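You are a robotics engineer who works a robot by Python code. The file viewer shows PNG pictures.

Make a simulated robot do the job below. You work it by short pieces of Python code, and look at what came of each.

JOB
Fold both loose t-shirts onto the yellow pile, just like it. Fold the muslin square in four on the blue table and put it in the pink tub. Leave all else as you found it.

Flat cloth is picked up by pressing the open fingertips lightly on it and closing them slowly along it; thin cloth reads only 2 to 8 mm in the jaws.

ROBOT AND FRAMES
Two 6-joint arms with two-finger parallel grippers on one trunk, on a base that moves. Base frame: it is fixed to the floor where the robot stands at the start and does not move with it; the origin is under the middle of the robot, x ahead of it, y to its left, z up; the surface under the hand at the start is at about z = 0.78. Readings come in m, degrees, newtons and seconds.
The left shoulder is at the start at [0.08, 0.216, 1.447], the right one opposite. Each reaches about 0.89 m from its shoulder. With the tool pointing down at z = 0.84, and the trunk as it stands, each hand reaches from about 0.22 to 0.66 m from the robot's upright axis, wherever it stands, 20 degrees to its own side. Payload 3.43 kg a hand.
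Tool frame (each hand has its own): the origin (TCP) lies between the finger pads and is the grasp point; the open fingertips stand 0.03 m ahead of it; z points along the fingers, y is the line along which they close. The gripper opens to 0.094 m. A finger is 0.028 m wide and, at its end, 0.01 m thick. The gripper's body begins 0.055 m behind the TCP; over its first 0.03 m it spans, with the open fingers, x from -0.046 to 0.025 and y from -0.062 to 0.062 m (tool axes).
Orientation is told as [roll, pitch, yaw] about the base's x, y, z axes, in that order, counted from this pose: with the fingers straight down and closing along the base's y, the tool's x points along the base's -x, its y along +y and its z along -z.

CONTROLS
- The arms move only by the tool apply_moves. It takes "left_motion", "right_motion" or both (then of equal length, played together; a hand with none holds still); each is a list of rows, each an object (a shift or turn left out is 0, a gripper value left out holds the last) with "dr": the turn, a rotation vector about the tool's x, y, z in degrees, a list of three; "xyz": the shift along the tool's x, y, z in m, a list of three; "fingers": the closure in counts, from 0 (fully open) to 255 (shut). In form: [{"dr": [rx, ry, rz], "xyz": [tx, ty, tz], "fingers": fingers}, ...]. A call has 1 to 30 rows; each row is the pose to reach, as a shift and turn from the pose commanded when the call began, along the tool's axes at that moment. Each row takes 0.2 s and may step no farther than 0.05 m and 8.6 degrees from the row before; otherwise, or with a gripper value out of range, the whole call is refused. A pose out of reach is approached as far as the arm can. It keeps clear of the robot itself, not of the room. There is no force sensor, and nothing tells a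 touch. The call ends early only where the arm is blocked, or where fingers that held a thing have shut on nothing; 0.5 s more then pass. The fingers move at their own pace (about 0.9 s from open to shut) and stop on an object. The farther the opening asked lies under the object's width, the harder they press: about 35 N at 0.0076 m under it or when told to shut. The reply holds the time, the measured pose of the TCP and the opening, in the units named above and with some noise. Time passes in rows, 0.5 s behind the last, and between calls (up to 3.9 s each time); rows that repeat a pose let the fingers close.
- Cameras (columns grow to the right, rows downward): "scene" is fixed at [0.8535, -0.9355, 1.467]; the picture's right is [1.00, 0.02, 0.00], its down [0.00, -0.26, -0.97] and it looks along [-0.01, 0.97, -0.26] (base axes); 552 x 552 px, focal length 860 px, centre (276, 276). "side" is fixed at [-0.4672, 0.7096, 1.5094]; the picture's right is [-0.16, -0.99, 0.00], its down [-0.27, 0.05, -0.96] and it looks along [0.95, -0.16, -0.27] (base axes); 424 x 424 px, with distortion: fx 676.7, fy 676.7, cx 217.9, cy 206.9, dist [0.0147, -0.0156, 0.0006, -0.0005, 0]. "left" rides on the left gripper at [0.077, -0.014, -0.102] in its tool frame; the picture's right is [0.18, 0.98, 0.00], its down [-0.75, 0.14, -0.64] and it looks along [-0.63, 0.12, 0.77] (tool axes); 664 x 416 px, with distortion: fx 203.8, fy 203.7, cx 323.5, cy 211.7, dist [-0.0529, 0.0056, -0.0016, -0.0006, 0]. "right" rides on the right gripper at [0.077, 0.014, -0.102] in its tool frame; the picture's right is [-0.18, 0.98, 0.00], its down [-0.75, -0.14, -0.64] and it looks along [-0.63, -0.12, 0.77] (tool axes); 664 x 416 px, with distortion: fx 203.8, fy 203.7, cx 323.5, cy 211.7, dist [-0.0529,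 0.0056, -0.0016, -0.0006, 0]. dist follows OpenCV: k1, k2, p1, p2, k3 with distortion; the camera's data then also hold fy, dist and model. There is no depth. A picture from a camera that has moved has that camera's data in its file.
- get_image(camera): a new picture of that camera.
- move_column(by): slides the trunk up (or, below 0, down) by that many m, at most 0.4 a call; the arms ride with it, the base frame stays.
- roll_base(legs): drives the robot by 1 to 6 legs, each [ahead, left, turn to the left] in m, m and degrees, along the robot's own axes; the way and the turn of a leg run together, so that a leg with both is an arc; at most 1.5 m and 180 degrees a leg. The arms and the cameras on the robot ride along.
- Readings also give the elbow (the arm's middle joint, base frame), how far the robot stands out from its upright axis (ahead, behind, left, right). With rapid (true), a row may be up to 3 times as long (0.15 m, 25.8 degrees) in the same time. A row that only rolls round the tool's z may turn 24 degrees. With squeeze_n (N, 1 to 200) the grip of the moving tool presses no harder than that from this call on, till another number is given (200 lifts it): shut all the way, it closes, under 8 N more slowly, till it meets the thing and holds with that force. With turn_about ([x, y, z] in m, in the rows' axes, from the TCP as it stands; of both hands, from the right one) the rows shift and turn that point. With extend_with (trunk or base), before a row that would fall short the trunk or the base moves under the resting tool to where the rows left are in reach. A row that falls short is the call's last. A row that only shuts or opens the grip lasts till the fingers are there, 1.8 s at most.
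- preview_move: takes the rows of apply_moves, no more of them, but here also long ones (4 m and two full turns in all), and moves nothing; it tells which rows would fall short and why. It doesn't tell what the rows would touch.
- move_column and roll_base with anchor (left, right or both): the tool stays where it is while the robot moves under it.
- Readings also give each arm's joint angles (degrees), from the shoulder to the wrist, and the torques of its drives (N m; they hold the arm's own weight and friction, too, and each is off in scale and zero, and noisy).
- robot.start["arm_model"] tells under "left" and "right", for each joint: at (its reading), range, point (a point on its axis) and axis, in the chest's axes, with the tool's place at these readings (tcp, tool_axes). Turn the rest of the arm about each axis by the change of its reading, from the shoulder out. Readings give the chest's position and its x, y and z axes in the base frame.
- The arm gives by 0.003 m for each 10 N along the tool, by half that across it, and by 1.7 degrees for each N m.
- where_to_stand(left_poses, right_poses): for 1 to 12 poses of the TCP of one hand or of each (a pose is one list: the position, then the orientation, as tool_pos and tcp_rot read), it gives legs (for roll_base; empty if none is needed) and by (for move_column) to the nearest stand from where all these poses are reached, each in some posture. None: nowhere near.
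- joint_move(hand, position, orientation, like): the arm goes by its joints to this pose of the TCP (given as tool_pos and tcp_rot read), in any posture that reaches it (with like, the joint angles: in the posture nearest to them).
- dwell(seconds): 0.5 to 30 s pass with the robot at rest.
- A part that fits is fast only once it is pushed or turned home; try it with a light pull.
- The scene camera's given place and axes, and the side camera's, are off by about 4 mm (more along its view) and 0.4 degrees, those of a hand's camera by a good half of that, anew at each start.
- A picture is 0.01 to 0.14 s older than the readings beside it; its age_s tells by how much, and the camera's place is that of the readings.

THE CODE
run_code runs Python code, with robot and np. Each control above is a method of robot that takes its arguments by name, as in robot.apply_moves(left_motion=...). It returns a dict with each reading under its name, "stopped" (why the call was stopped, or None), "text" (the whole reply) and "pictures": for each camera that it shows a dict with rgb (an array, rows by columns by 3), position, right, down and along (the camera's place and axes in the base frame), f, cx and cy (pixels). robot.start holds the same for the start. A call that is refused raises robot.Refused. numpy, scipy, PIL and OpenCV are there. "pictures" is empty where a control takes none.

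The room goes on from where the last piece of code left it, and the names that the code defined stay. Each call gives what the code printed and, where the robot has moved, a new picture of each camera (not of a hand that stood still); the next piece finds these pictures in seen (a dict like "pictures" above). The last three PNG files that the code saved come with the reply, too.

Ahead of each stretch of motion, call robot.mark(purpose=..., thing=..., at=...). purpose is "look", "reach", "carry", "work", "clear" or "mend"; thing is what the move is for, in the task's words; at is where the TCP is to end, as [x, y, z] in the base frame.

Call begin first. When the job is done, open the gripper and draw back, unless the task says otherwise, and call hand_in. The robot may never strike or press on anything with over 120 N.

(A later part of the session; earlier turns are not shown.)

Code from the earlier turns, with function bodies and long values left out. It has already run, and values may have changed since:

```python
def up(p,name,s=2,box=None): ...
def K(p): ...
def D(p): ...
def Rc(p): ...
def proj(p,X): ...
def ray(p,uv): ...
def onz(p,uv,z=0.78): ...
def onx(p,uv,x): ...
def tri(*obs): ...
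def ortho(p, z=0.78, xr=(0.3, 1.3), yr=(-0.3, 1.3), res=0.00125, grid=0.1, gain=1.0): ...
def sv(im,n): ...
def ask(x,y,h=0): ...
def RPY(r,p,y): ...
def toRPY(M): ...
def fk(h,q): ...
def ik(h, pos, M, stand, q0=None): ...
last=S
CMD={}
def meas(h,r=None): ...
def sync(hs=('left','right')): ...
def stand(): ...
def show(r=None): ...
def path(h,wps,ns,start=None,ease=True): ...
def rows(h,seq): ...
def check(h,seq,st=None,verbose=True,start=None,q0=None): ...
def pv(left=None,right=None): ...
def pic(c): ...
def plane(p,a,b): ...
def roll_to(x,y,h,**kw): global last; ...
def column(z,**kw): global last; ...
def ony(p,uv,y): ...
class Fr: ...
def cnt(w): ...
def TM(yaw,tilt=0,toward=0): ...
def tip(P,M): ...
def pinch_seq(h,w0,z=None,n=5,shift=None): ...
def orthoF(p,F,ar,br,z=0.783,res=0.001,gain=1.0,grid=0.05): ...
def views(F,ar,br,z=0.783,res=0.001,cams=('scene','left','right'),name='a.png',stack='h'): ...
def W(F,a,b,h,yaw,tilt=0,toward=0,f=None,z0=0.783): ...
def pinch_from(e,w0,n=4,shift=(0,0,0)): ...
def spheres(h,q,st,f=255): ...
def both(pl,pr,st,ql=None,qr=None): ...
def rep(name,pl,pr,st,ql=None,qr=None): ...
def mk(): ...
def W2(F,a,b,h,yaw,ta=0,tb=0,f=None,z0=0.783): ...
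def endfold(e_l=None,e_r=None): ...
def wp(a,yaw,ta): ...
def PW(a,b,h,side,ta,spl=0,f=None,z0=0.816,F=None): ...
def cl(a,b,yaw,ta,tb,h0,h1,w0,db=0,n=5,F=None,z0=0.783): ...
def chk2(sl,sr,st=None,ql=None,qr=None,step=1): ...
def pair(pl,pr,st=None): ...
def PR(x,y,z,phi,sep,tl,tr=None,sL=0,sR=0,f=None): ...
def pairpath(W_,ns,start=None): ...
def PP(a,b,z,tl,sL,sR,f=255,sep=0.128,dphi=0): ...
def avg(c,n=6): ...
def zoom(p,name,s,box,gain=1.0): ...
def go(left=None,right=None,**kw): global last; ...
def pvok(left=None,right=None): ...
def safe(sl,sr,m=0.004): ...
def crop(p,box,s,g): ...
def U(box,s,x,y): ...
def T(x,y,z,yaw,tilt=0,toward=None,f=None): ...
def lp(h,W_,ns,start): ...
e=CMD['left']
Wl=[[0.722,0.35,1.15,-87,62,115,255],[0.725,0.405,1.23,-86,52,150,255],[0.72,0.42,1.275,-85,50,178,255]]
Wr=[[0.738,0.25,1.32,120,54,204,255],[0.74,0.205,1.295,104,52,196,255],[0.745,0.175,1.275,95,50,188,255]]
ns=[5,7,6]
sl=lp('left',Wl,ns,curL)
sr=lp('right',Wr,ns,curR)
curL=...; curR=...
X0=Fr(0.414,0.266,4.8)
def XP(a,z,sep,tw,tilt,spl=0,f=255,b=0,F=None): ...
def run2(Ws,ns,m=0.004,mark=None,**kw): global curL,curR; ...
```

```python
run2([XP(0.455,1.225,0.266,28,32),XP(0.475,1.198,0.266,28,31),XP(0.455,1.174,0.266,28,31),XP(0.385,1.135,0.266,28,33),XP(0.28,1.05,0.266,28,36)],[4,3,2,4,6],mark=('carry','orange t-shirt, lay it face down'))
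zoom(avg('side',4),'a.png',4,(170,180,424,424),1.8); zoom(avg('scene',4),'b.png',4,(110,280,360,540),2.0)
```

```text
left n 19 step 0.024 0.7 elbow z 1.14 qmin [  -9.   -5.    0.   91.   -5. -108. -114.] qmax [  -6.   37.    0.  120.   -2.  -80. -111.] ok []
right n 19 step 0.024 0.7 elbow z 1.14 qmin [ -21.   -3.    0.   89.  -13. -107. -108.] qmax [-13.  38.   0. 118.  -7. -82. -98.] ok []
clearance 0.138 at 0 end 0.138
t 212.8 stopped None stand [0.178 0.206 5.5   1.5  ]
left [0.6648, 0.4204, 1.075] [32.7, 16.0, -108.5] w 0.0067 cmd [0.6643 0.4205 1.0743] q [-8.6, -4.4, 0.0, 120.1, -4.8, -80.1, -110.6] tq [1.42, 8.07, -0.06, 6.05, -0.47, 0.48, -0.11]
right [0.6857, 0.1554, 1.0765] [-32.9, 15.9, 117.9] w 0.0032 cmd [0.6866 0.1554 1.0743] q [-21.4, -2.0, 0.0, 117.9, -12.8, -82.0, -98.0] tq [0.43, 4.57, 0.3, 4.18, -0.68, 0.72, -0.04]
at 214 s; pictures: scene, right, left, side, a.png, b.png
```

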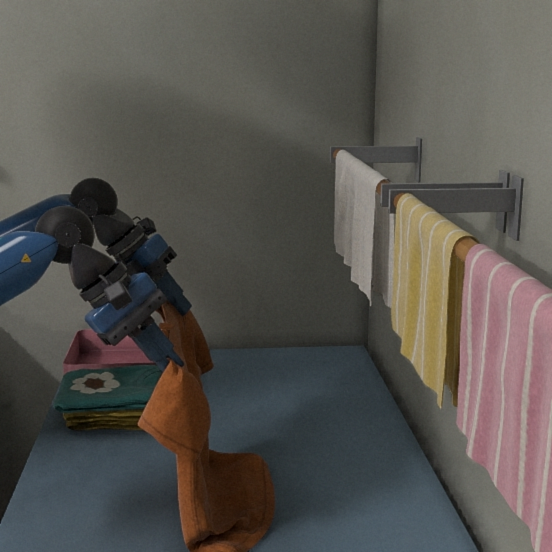

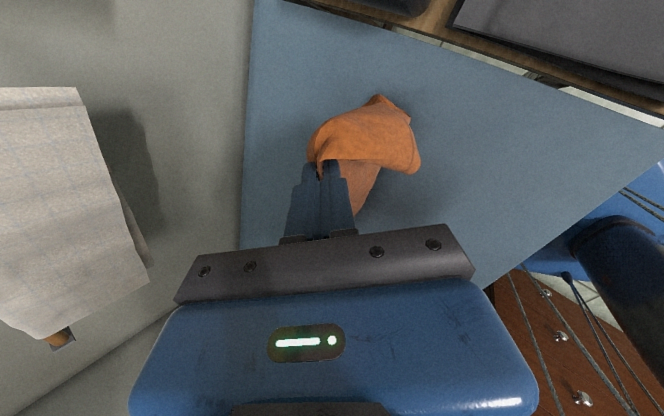

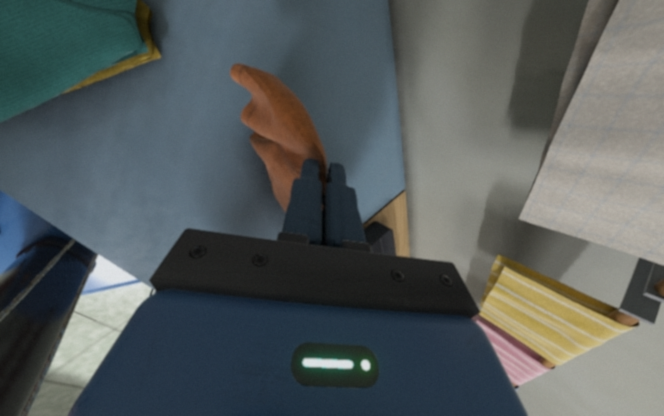

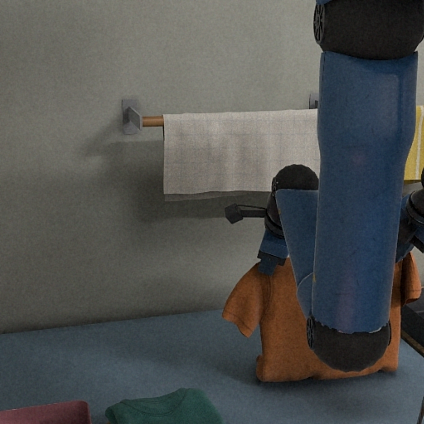

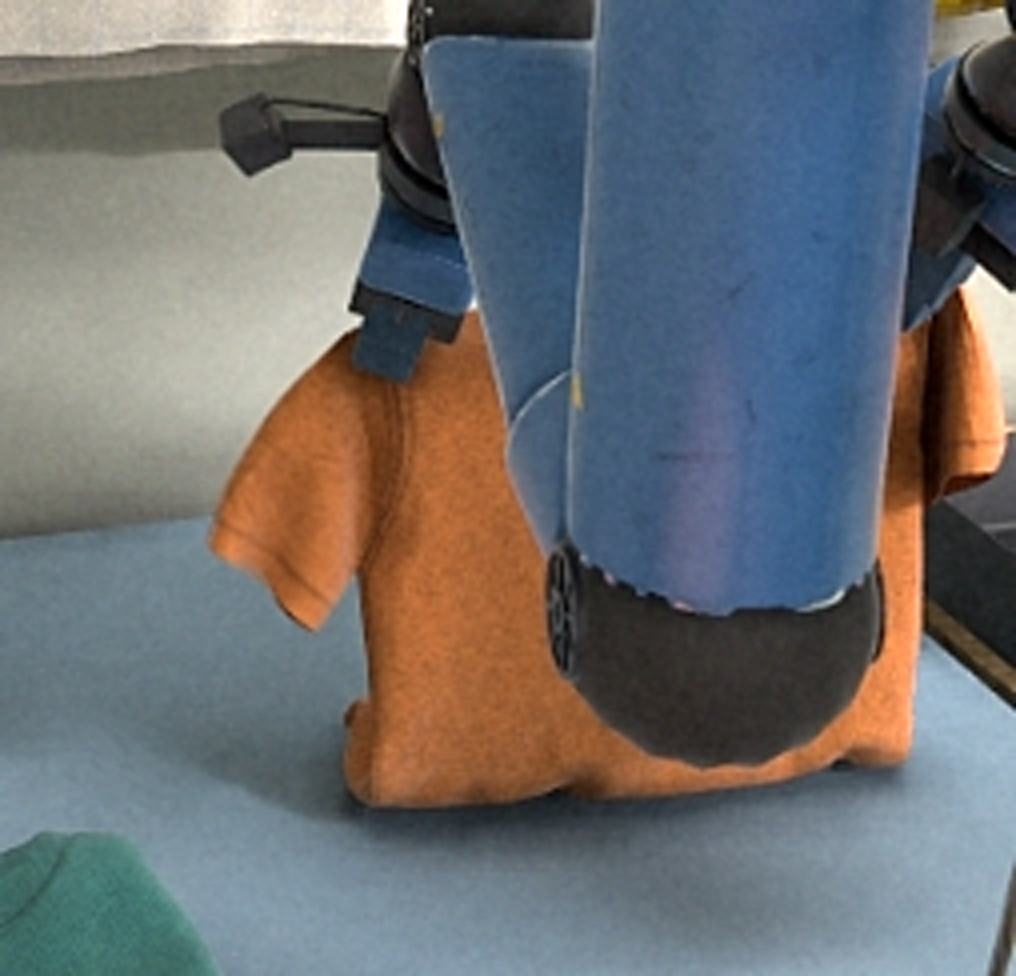

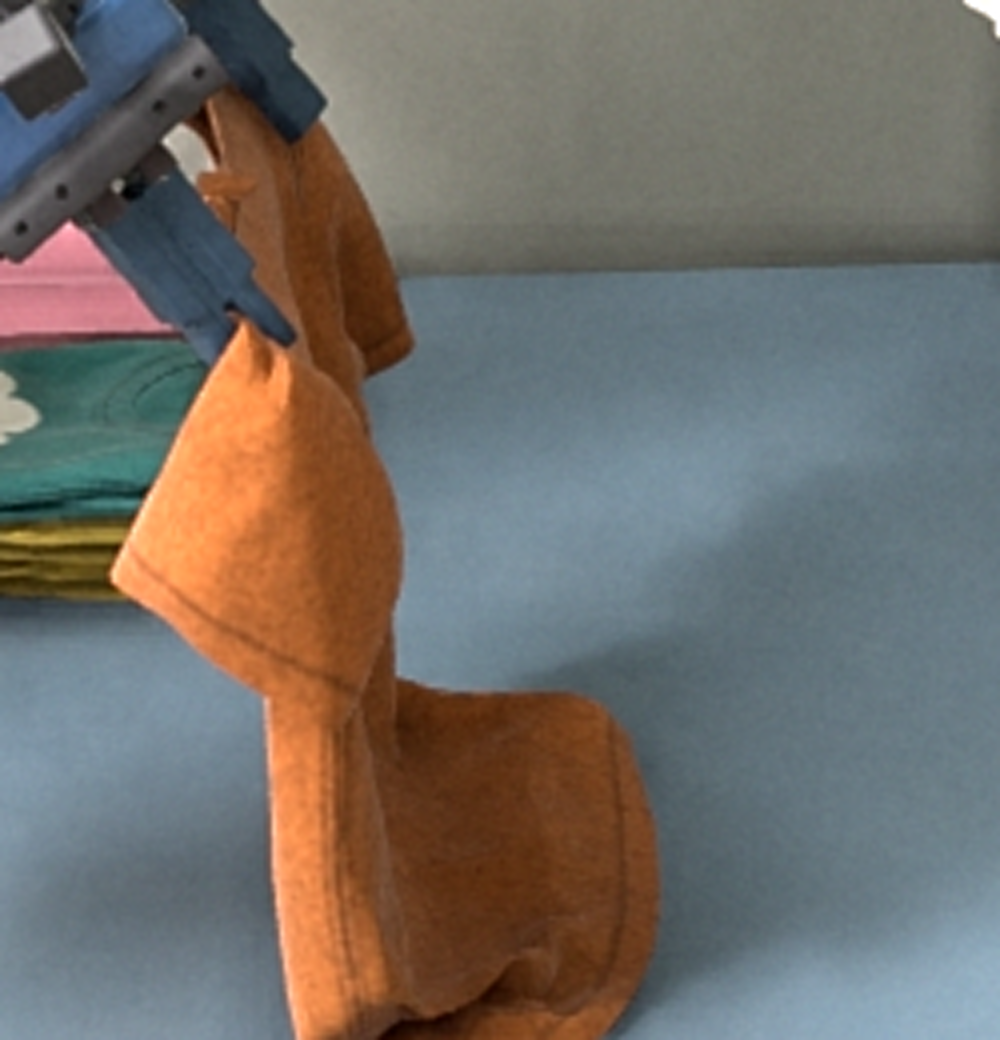

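```python
st=[0.05,0.16,5,1.50]
Ws=[XP(0.20,0.968,0.266,28,39),XP(0.12,0.888,0.266,30,42),XP(0.065,0.83,0.266,28,45),XP(0.04,0.803,0.266,15,46)]; ns=[4,4,4,3]
sl=lp('left',[w[0] for w in Ws],ns,curL); sr=lp('right',[w[1] for w in Ws],ns,curR)
ok=check('left',sl,st)&check('right',sr,st); ql,qr=chk2(sl,sr,st); print(np.round(fk('left',ql)[2][3:6],2),np.round(fk('right',qr)[2][3:6],2))
```

```text
left n 15 step 0.030 5.8 elbow z 1.14 qmin [  -3.  -21.    0.   83.   -7.  -72. -117.] qmax [ -1.  10.   0. 101.  -1. -16. -96.] ok []
right n 15 step 0.030 5.8 elbow z 1.14 qmin [-44. -13.   0.  77. -51. -73. -97.] qmax [-21.  14.   0.  95. -13. -40. -27.] ok []
clearance 0.136 at 7 end 0.151
[[-0.02  0.22 -0.35]
 [ 0.05  0.22 -0.43]
 [ 0.24  0.21 -0.53]] [[ 0.05 -0.25 -0.36]
 [ 0.1  -0.19 -0.44]
 [ 0.24 -0.06 -0.53]]
at 214 s; pictures: none, as the robot has not moved
```

```python
keep=(dict(CMD))
roll_to(0.055,0.17,5,anchor='both')
if not last['stopped']:
    run2(Ws[:3],ns[:3])
views(X0,(-0.08,0.52),(-0.3,0.3),z=0.785,res=0.0011,cams=('scene','left','right'))
```

```text
t 217.8 stopped None stand [0.054 0.174 4.5   1.5  ]
left [0.6667, 0.4209, 1.0735] [32.6, 15.9, -108.4] w 0.0067 cmd [0.6667 0.4209 1.0735] q [-2.3, 13.9, 0.0, 97.8, -1.4, -75.8, -115.7] tq [1.17, 13.78, -0.07, 6.6, -0.53, 0.53, -0.04]
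right [0.6883, 0.1562, 1.075] [-32.6, 15.7, 117.9] w 0.0032 cmd [0.6883 0.1562 1.075 ] q [-18.9, 17.6, 0.0, 92.8, -11.2, -76.2, -99.5] tq [0.53, 8.88, -0.24, 4.26, -0.74, 0.79, -0.04]
left n 12 step 0.030 1.2 elbow z 1.14 qmin [  -6.  -21.    0.   89.  -11.  -72. -115.] qmax [  -3.    9.    0.  102.   -2.  -24. -103.] ok []
right n 12 step 0.031 1.2 elbow z 1.14 qmin [-38. -14.   0.  84. -42. -73. -99.] qmax [-20.  13.   0.  97. -12. -40. -54.] ok []
clearance 0.136 at 7 end 0.138
t 221.6 stopped None stand [0.054 0.174 4.5   1.5  ]
left [0.4455, 0.4017, 0.8514] [41.5, 19.3, -105.7] w 0.0067 cmd [0.4465 0.4022 0.8512] q [-5.5, -20.9, 0.0, 89.2, -9.6, -23.6, -105.3] tq [0.58, 0.61, -0.05, 6.1, -0.43, 0.51, -0.02]
right [0.4681, 0.1368, 0.8514] [-41.2, 19.3, 115.7] w 0.0032 cmd [0.4688 0.1371 0.8512] q [-38.2, -13.5, 0.0, 83.8, -42.0, -40.4, -54.5] tq [0.33, 1.86, 0.11, 3.55, -0.61, 0.28, -0.07]
at 222 s; pictures: scene, right, left, side, a.png
```

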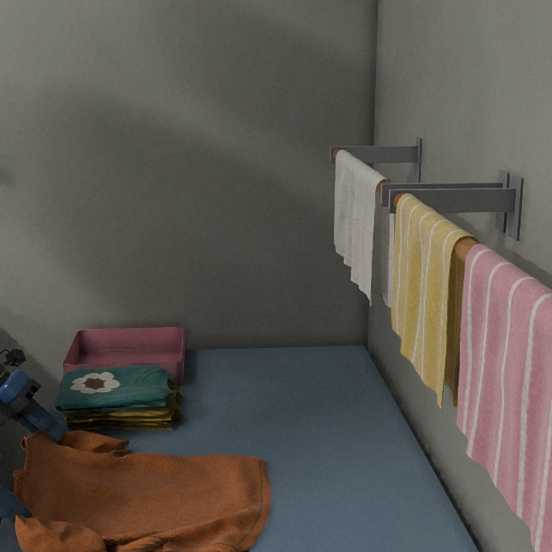

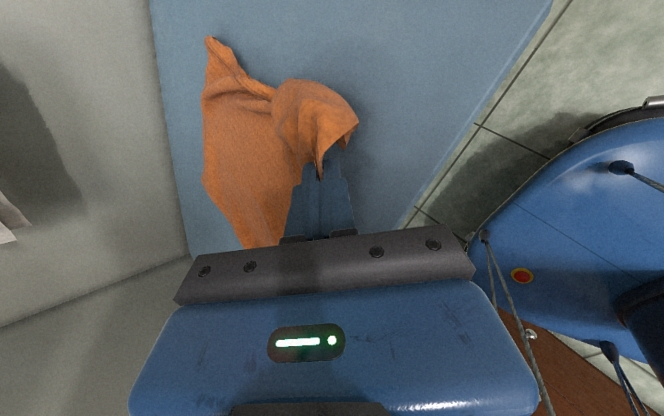

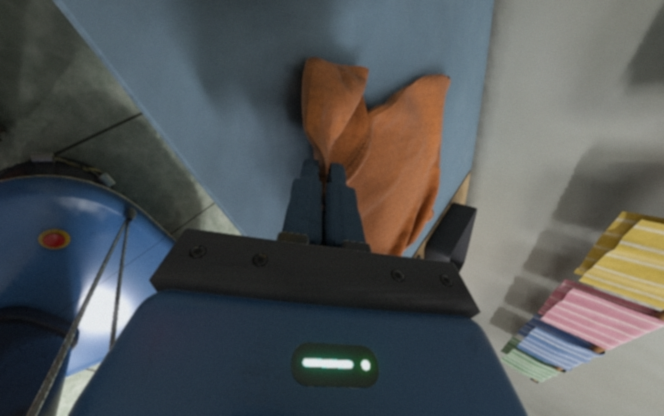

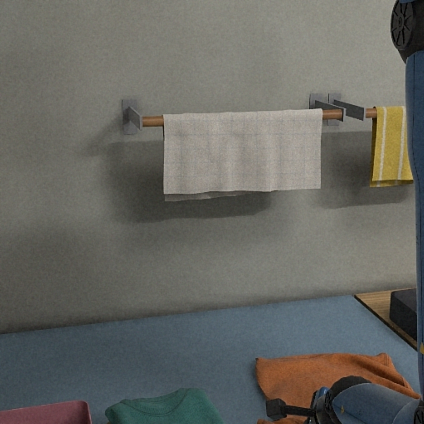

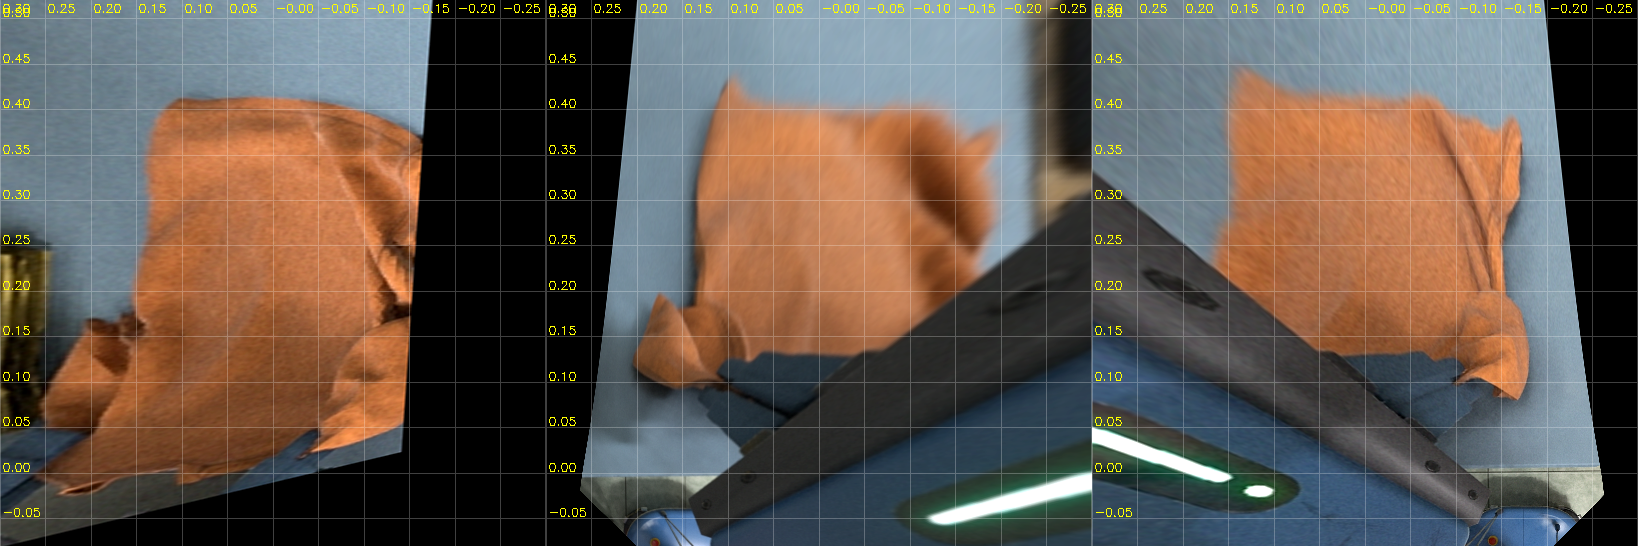

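```python
import inspect,time
show()
print(curL,curR)
```

```text
t 221.6 stopped None stand [0.054 0.174 4.5   1.5  ]
left [0.4455, 0.4017, 0.8514] [41.5, 19.3, -105.7] w 0.0067 cmd [0.4465 0.4022 0.8512] q [-5.5, -20.9, 0.0, 89.2, -9.6, -23.6, -105.3] tq [0.58, 0.61, -0.05, 6.1, -0.43, 0.51, -0.02]
right [0.4681, 0.1368, 0.8514] [-41.2, 19.3, 115.7] w 0.0032 cmd [0.4688 0.1371 0.8512] q [-38.2, -13.5, 0.0, 83.8, -42.0, -40.4, -54.5] tq [0.33, 1.86, 0.11, 3.55, -0.61, 0.28, -0.07]
[np.float64(0.4676428826880198), np.float64(0.40397261009678465), np.float64(0.83), -113.2, 45, 184.8, 255] [np.float64(0.4899011890144157), np.float64(0.13890550953641645), np.float64(0.83), 122.8, 45, 184.8, 255]
at 222 s; pictures: none, as the robot has not moved
```

```python
ps=avg('scene',4); zoom(ps,'s.png',3,(0,250,330,480))
pl_=avg('left',3); pr_=avg('right',3)
from PIL import Image
Image.fromarray(np.vstack([pl_['rgb'],pr_['rgb']]).astype(np.uint8)).resize((996,1248)).save('h.png')
views(X0,(-0.1,0.55),(-0.32,0.32),cams=('scene','left','right'),res=0.0012)
```

```text
at 222 s; pictures: s.png, h.png, a.png
```

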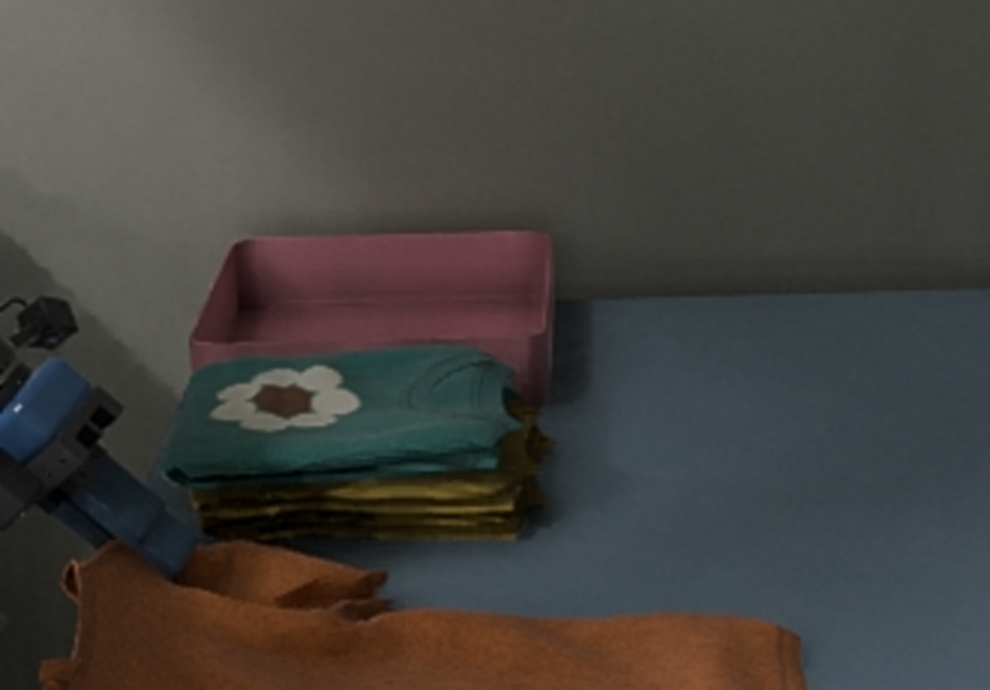

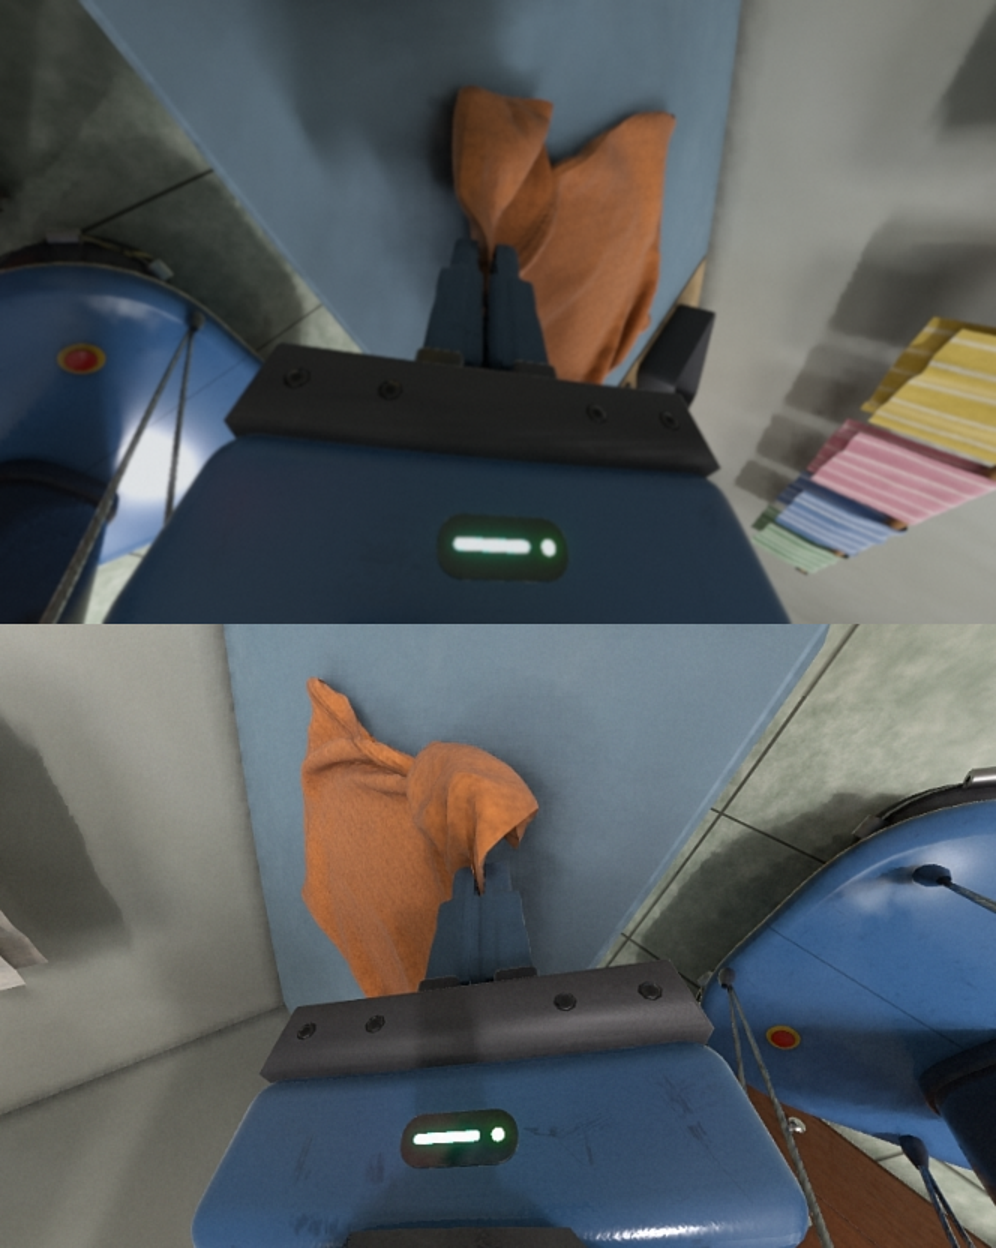

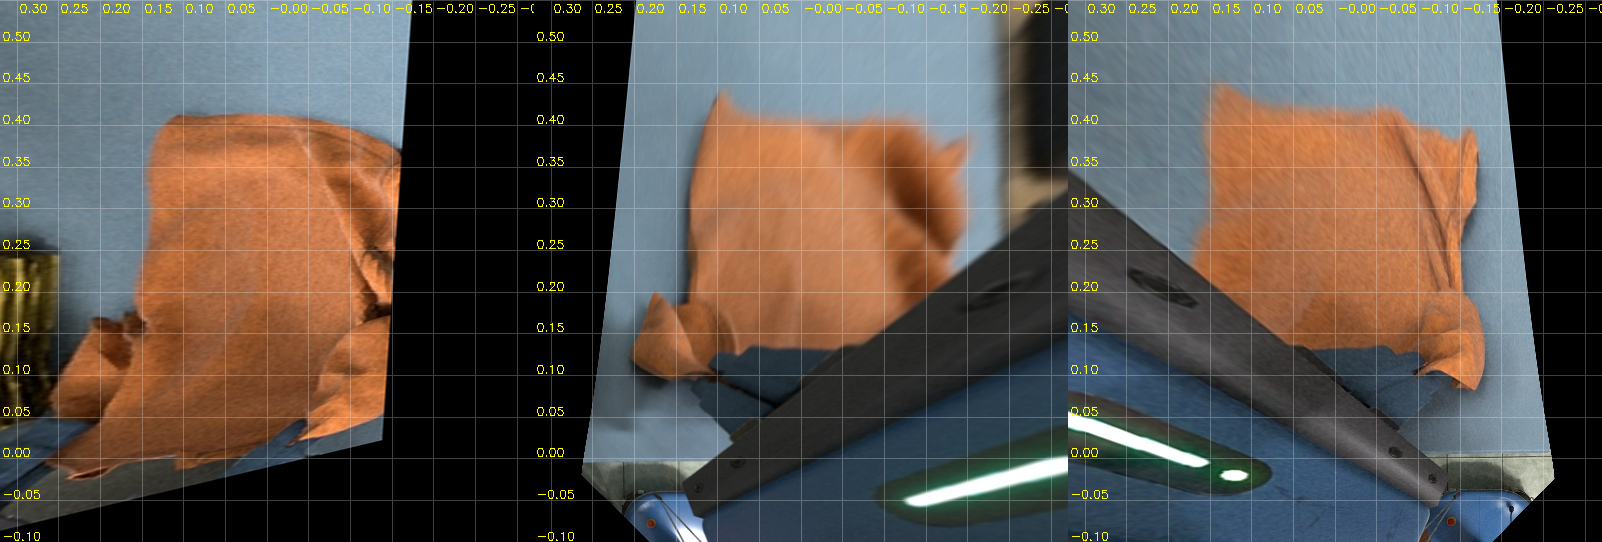

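```python
ps=avg('scene',6); zoom(ps,'s.png',3,(0,380,400,552),1.8)
pd=avg('side',6); zoom(pd,'d.png',3,(0,0,424,424),1.5)
zoom(ps,'s2.png',2,(0,0,552,552),1.6)
```

```text
at 222 s; pictures: s.png, d.png, s2.png
```

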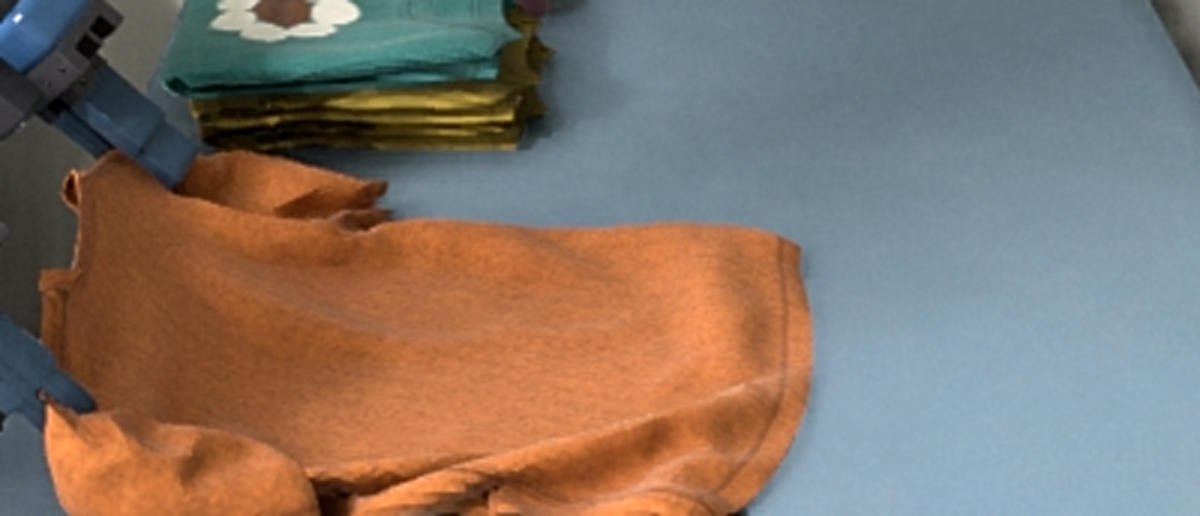

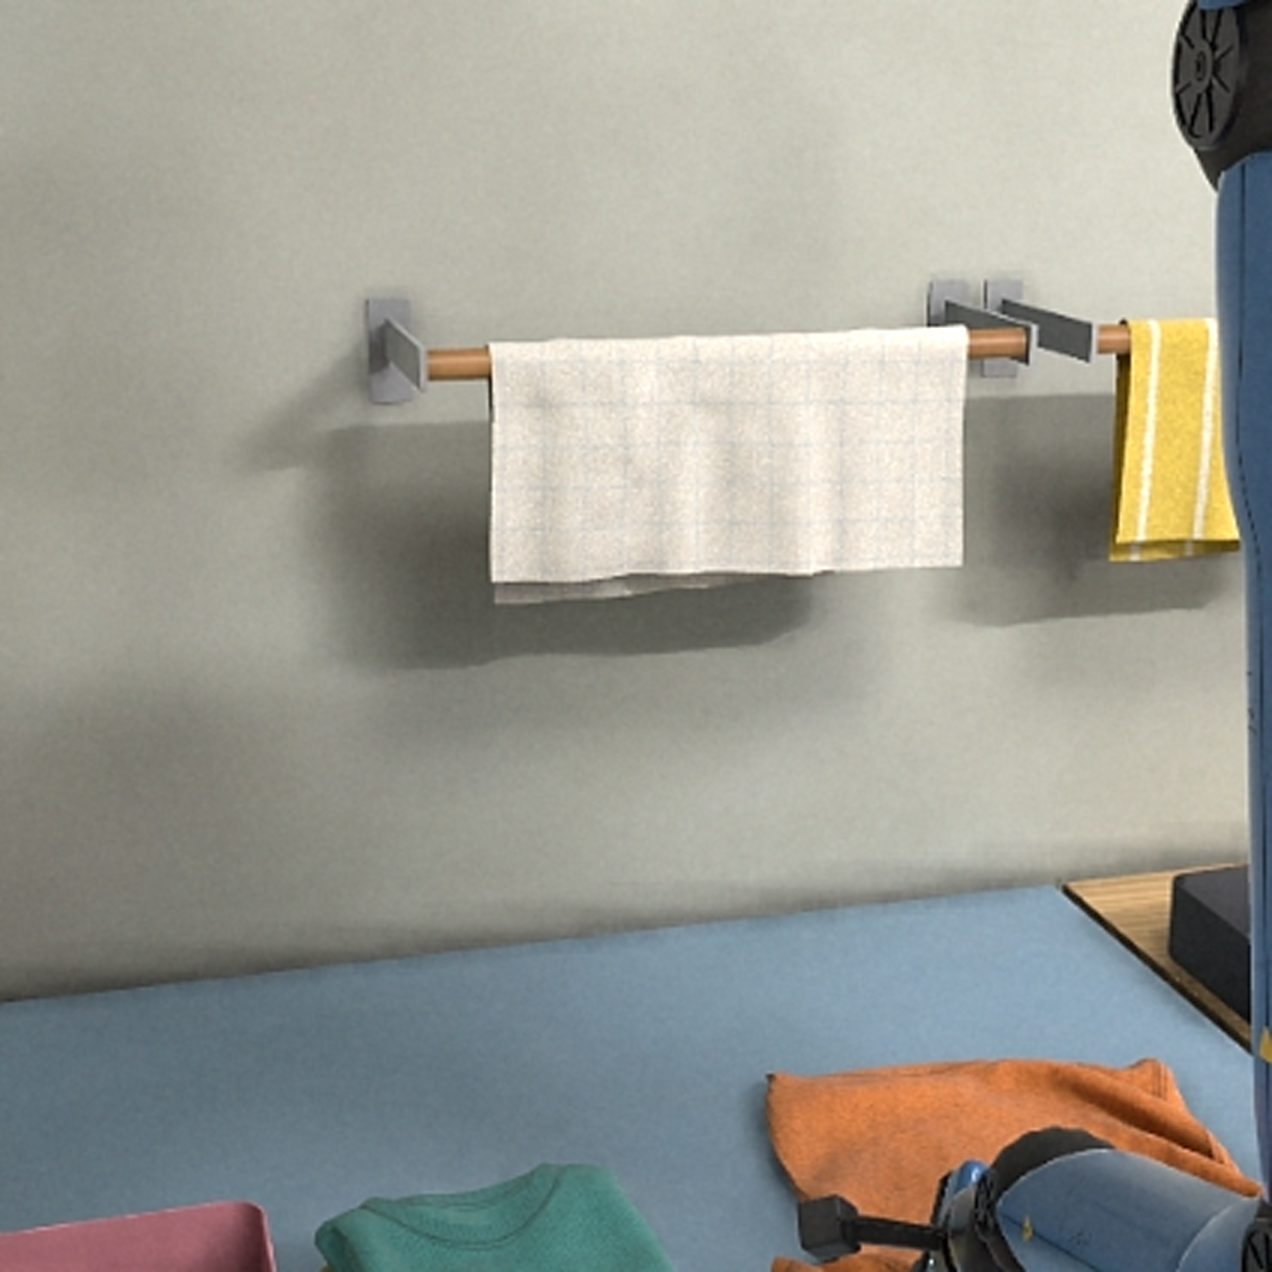

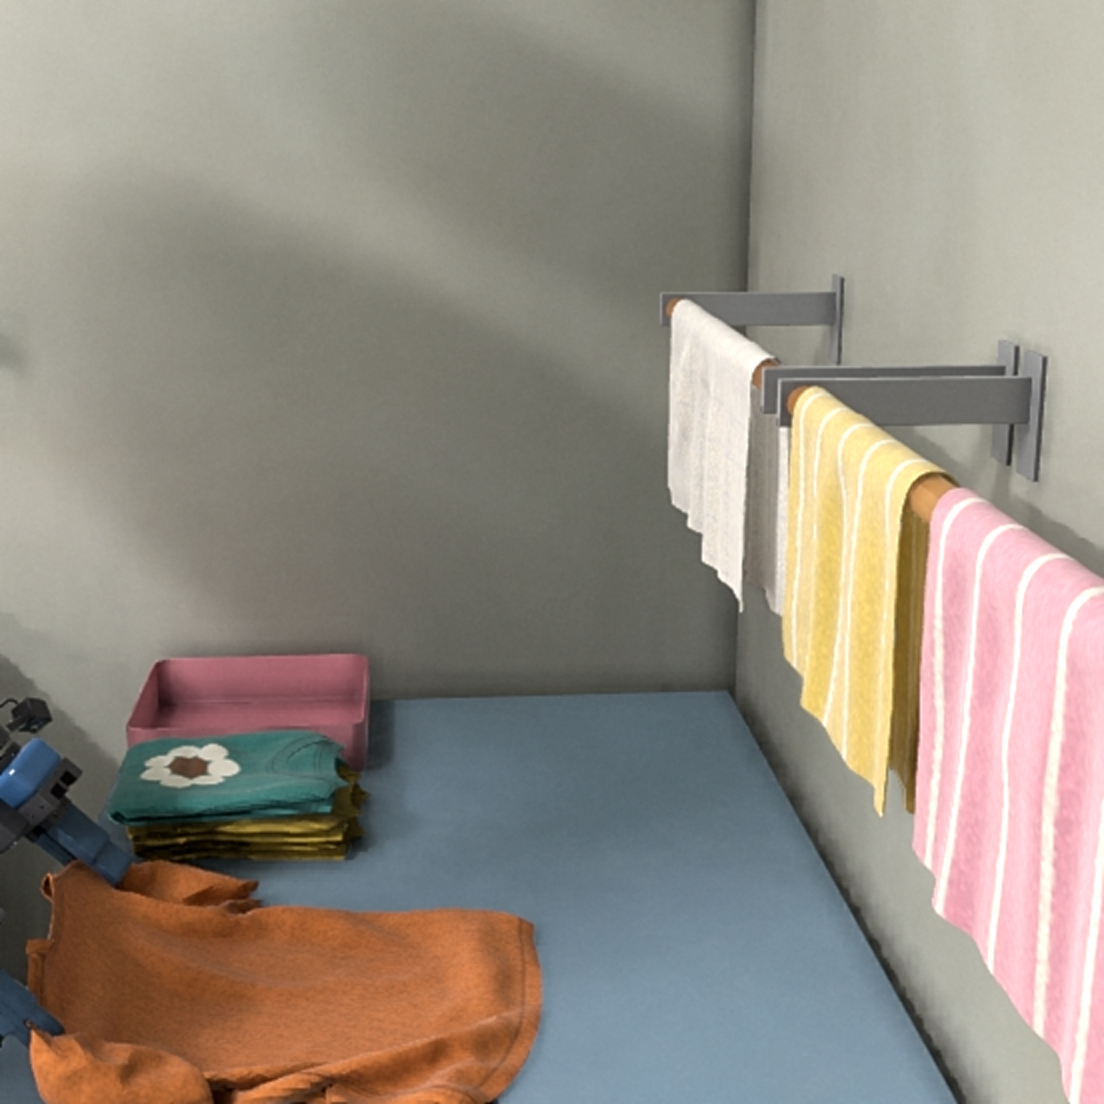

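```python
ok=run2([XP(0.04,0.803,0.266,15,46)],[3],mark=('carry','orange t-shirt'))
if ok:
    ok=run2([XP(0.04,0.803,0.266,15,46,f=cnt(0.028)),XP(0.012,0.835,0.27,12,44,f=cnt(0.032)),XP(0.03,0.90,0.30,5,32,f=cnt(0.04)),XP(0.13,0.97,0.33,0,18,f=cnt(0.04))],[1,2,3,4],mark=('clear','orange t-shirt'))
print(ok)
ps=avg('scene',4); zoom(ps,'s.png',3,(0,380,400,552),1.8)
pl_=avg('left',3); pr_=avg('right',3)
Image.fromarray(np.vstack([pl_['rgb'],pr_['rgb']]).astype(np.uint8)).resize((996,1248)).save('h.png')
views(X0,(-0.1,0.55),(-0.32,0.32),cams=('scene','left','right'),res=0.0012)
```

```text
left n 3 step 0.012 4.3 elbow z 1.15 qmin [ -7. -22.   0.  84. -19. -21. -97.] qmax [ -6. -21.   0.  87. -13. -16. -82.] ok []
right n 3 step 0.012 4.3 elbow z 1.14 qmin [-43. -14.   0.  78. -51. -39. -46.] qmax [-39. -14.   0.  82. -45. -38. -28.] ok []
clearance 0.142 at 0 end 0.151
t 222.9 stopped None stand [0.054 0.174 4.5   1.5  ]
left [0.4204, 0.3999, 0.8243] [45.1, 10.6, -95.7] w 0.0067 cmd [0.4212 0.4001 0.8238] q [-6.3, -22.2, 0.0, 83.7, -15.9, -16.2, -85.2] tq [1.16, 0.52, -0.04, 5.12, -0.09, 0.6, -0.07]
right [0.4426, 0.1351, 0.824] [-45.1, 10.7, 105.3] w 0.0032 cmd [0.4435 0.135  0.8238] q [-43.1, -14.1, 0.0, 77.9, -51.6, -38.9, -27.4] tq [-1.16, 1.11, 0.28, 3.03, -0.53, 0.15, 0.01]
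left n 10 step 0.039 5.3 elbow z 1.14 qmin [ -7. -29.   0.  84. -19. -89. -94.] qmax [  2.  -1.   0. 114.   1. -16. -82.] ok []
right n 10 step 0.039 5.3 elbow z 1.14 qmin [-47. -21.   0.  78. -51. -89. -73.] qmax [-18.   2.   0. 110.  -6. -38. -28.] ok []
clearance 0.151 at 0 end 0.234
t 231.6 stopped None stand [0.054 0.174 4.5   1.5  ]
left [0.5203, 0.4403, 0.9989] [18.1, 0.1, -85.2] w 0.0412 cmd [0.5205 0.4405 0.9985] q [2.3, -1.0, 0.0, 107.8, 0.7, -88.8, -92.3] tq [0.58, 7.86, -0.04, 6.04, 0.03, 0.27, -0.05]
right [0.5478, 0.1118, 0.999] [-18.1, 0.0, 95.0] w 0.0412 cmd [0.5481 0.1117 0.9985] q [-18.5, 1.9, 0.0, 104.6, -5.6, -89.3, -72.4] tq [-0.98, 5.94, 0.19, 4.27, -0.13, 0.61, -0.03]
True
at 232 s; pictures: scene, right, left, side, s.png, h.png, a.png
```

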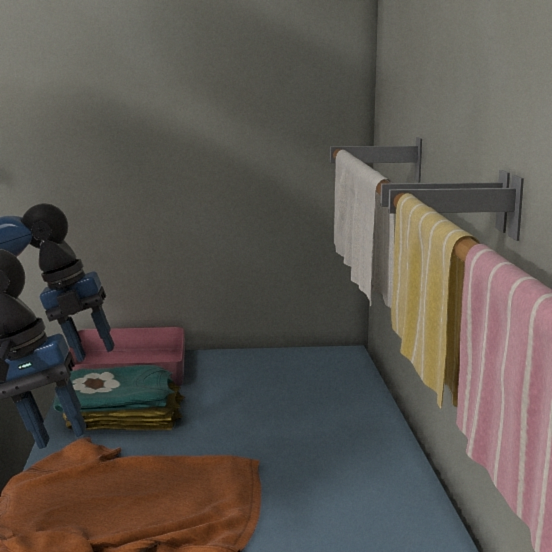

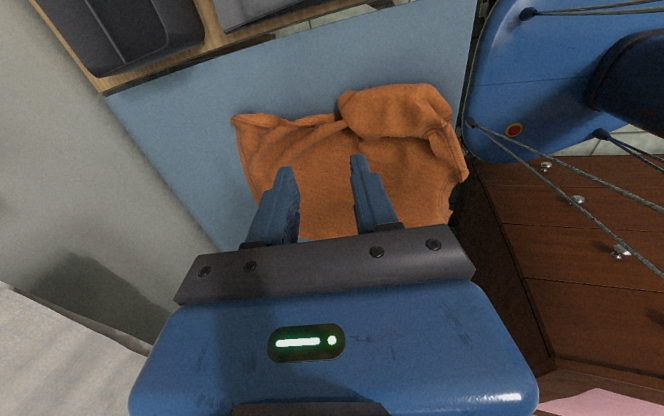

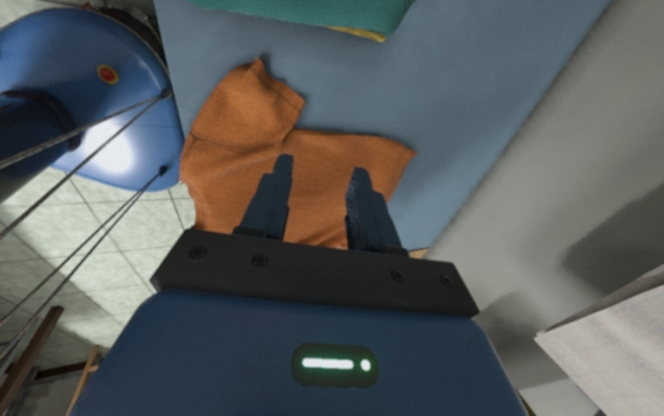

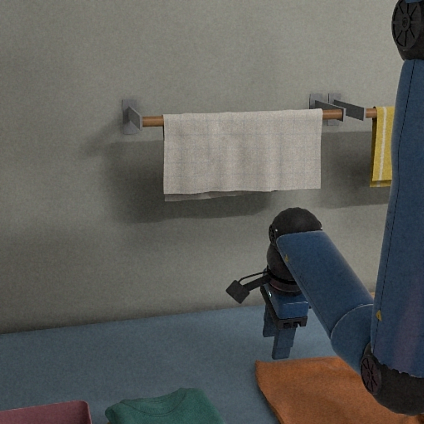

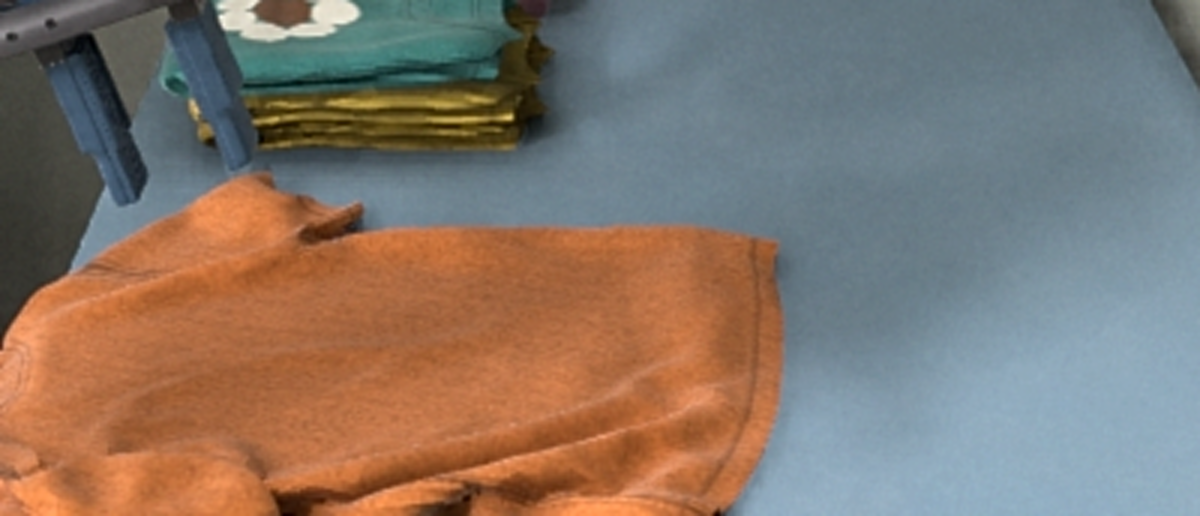

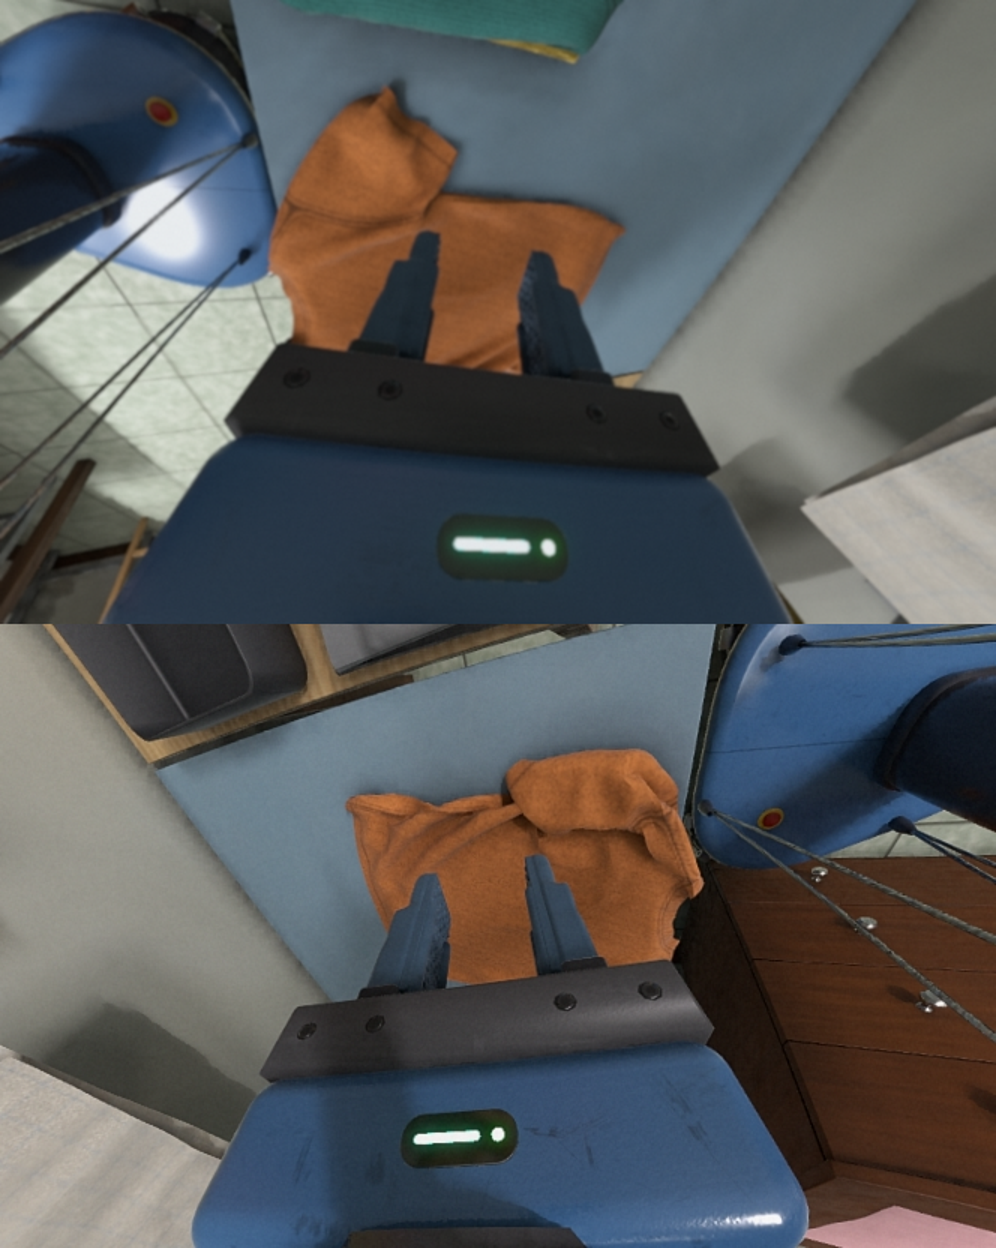

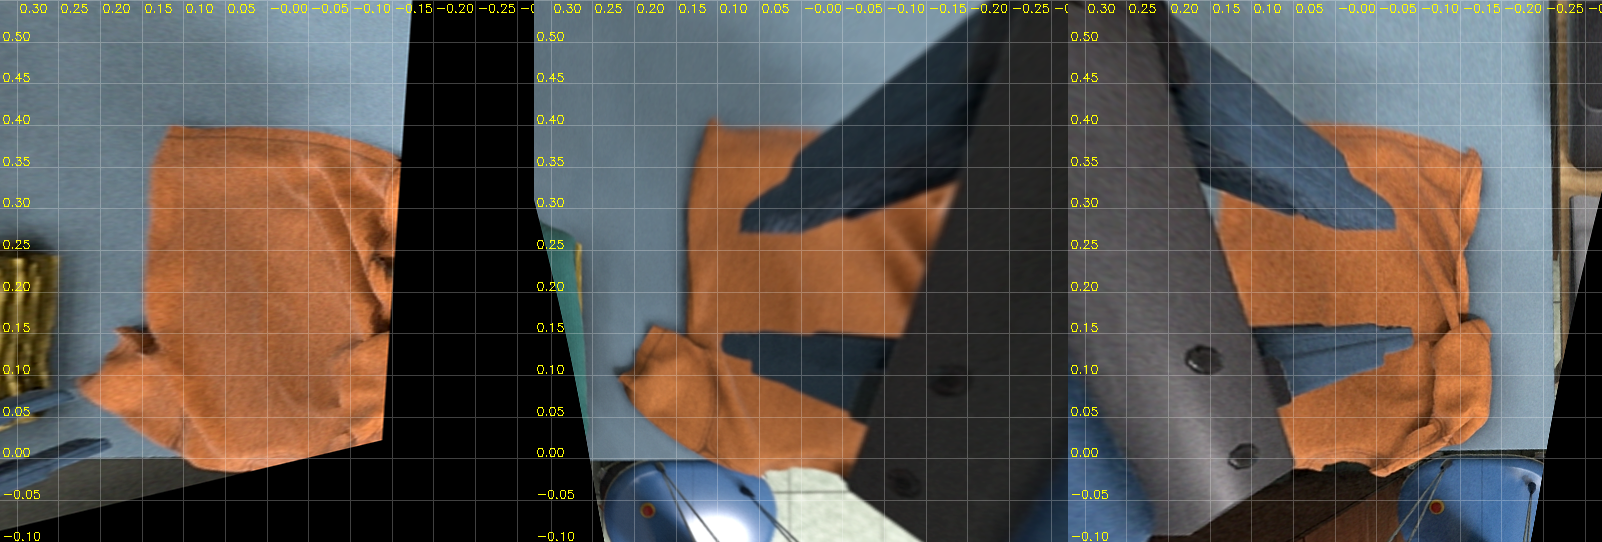

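```python
show(); print(curL,curR)
pr_=avg('right',8); pl_=avg('left',6)
R1=dict(pr_); L1=dict(pl_)
zoom(pr_,'r.png',5,(215,65,485,245),1.3)
zoom(pl_,'l.png',5,(165,45,430,250),1.3)
sv(orthoF(pr_,X0,(-0.05,0.45),(-0.27,0.1),z=0.79,res=0.0005,gain=1.3),'o.png')
```

```text
t 231.6 stopped None stand [0.054 0.174 4.5   1.5  ]
left [0.5203, 0.4403, 0.9989] [18.1, 0.1, -85.2] w 0.0412 cmd [0.5205 0.4405 0.9985] q [2.3, -1.0, 0.0, 107.8, 0.7, -88.8, -92.3] tq [0.58, 7.86, -0.04, 6.04, 0.03, 0.27, -0.05]
right [0.5478, 0.1118, 0.999] [-18.1, 0.0, 95.0] w 0.0412 cmd [0.5481 0.1117 0.9985] q [-18.5, 1.9, 0.0, 104.6, -5.6, -89.3, -72.4] tq [-0.98, 5.94, 0.19, 4.27, -0.13, 0.61, -0.03]
[np.float64(0.5297372275526036), np.float64(0.4412994414093693), np.float64(0.97), -85.2, 18, 184.8, 146] [np.float64(0.5573509158522676), np.float64(0.1124567978570328), np.float64(0.97), 94.8, 18, 184.8, 146]
at 232 s; pictures: r.png, l.png, o.png
```

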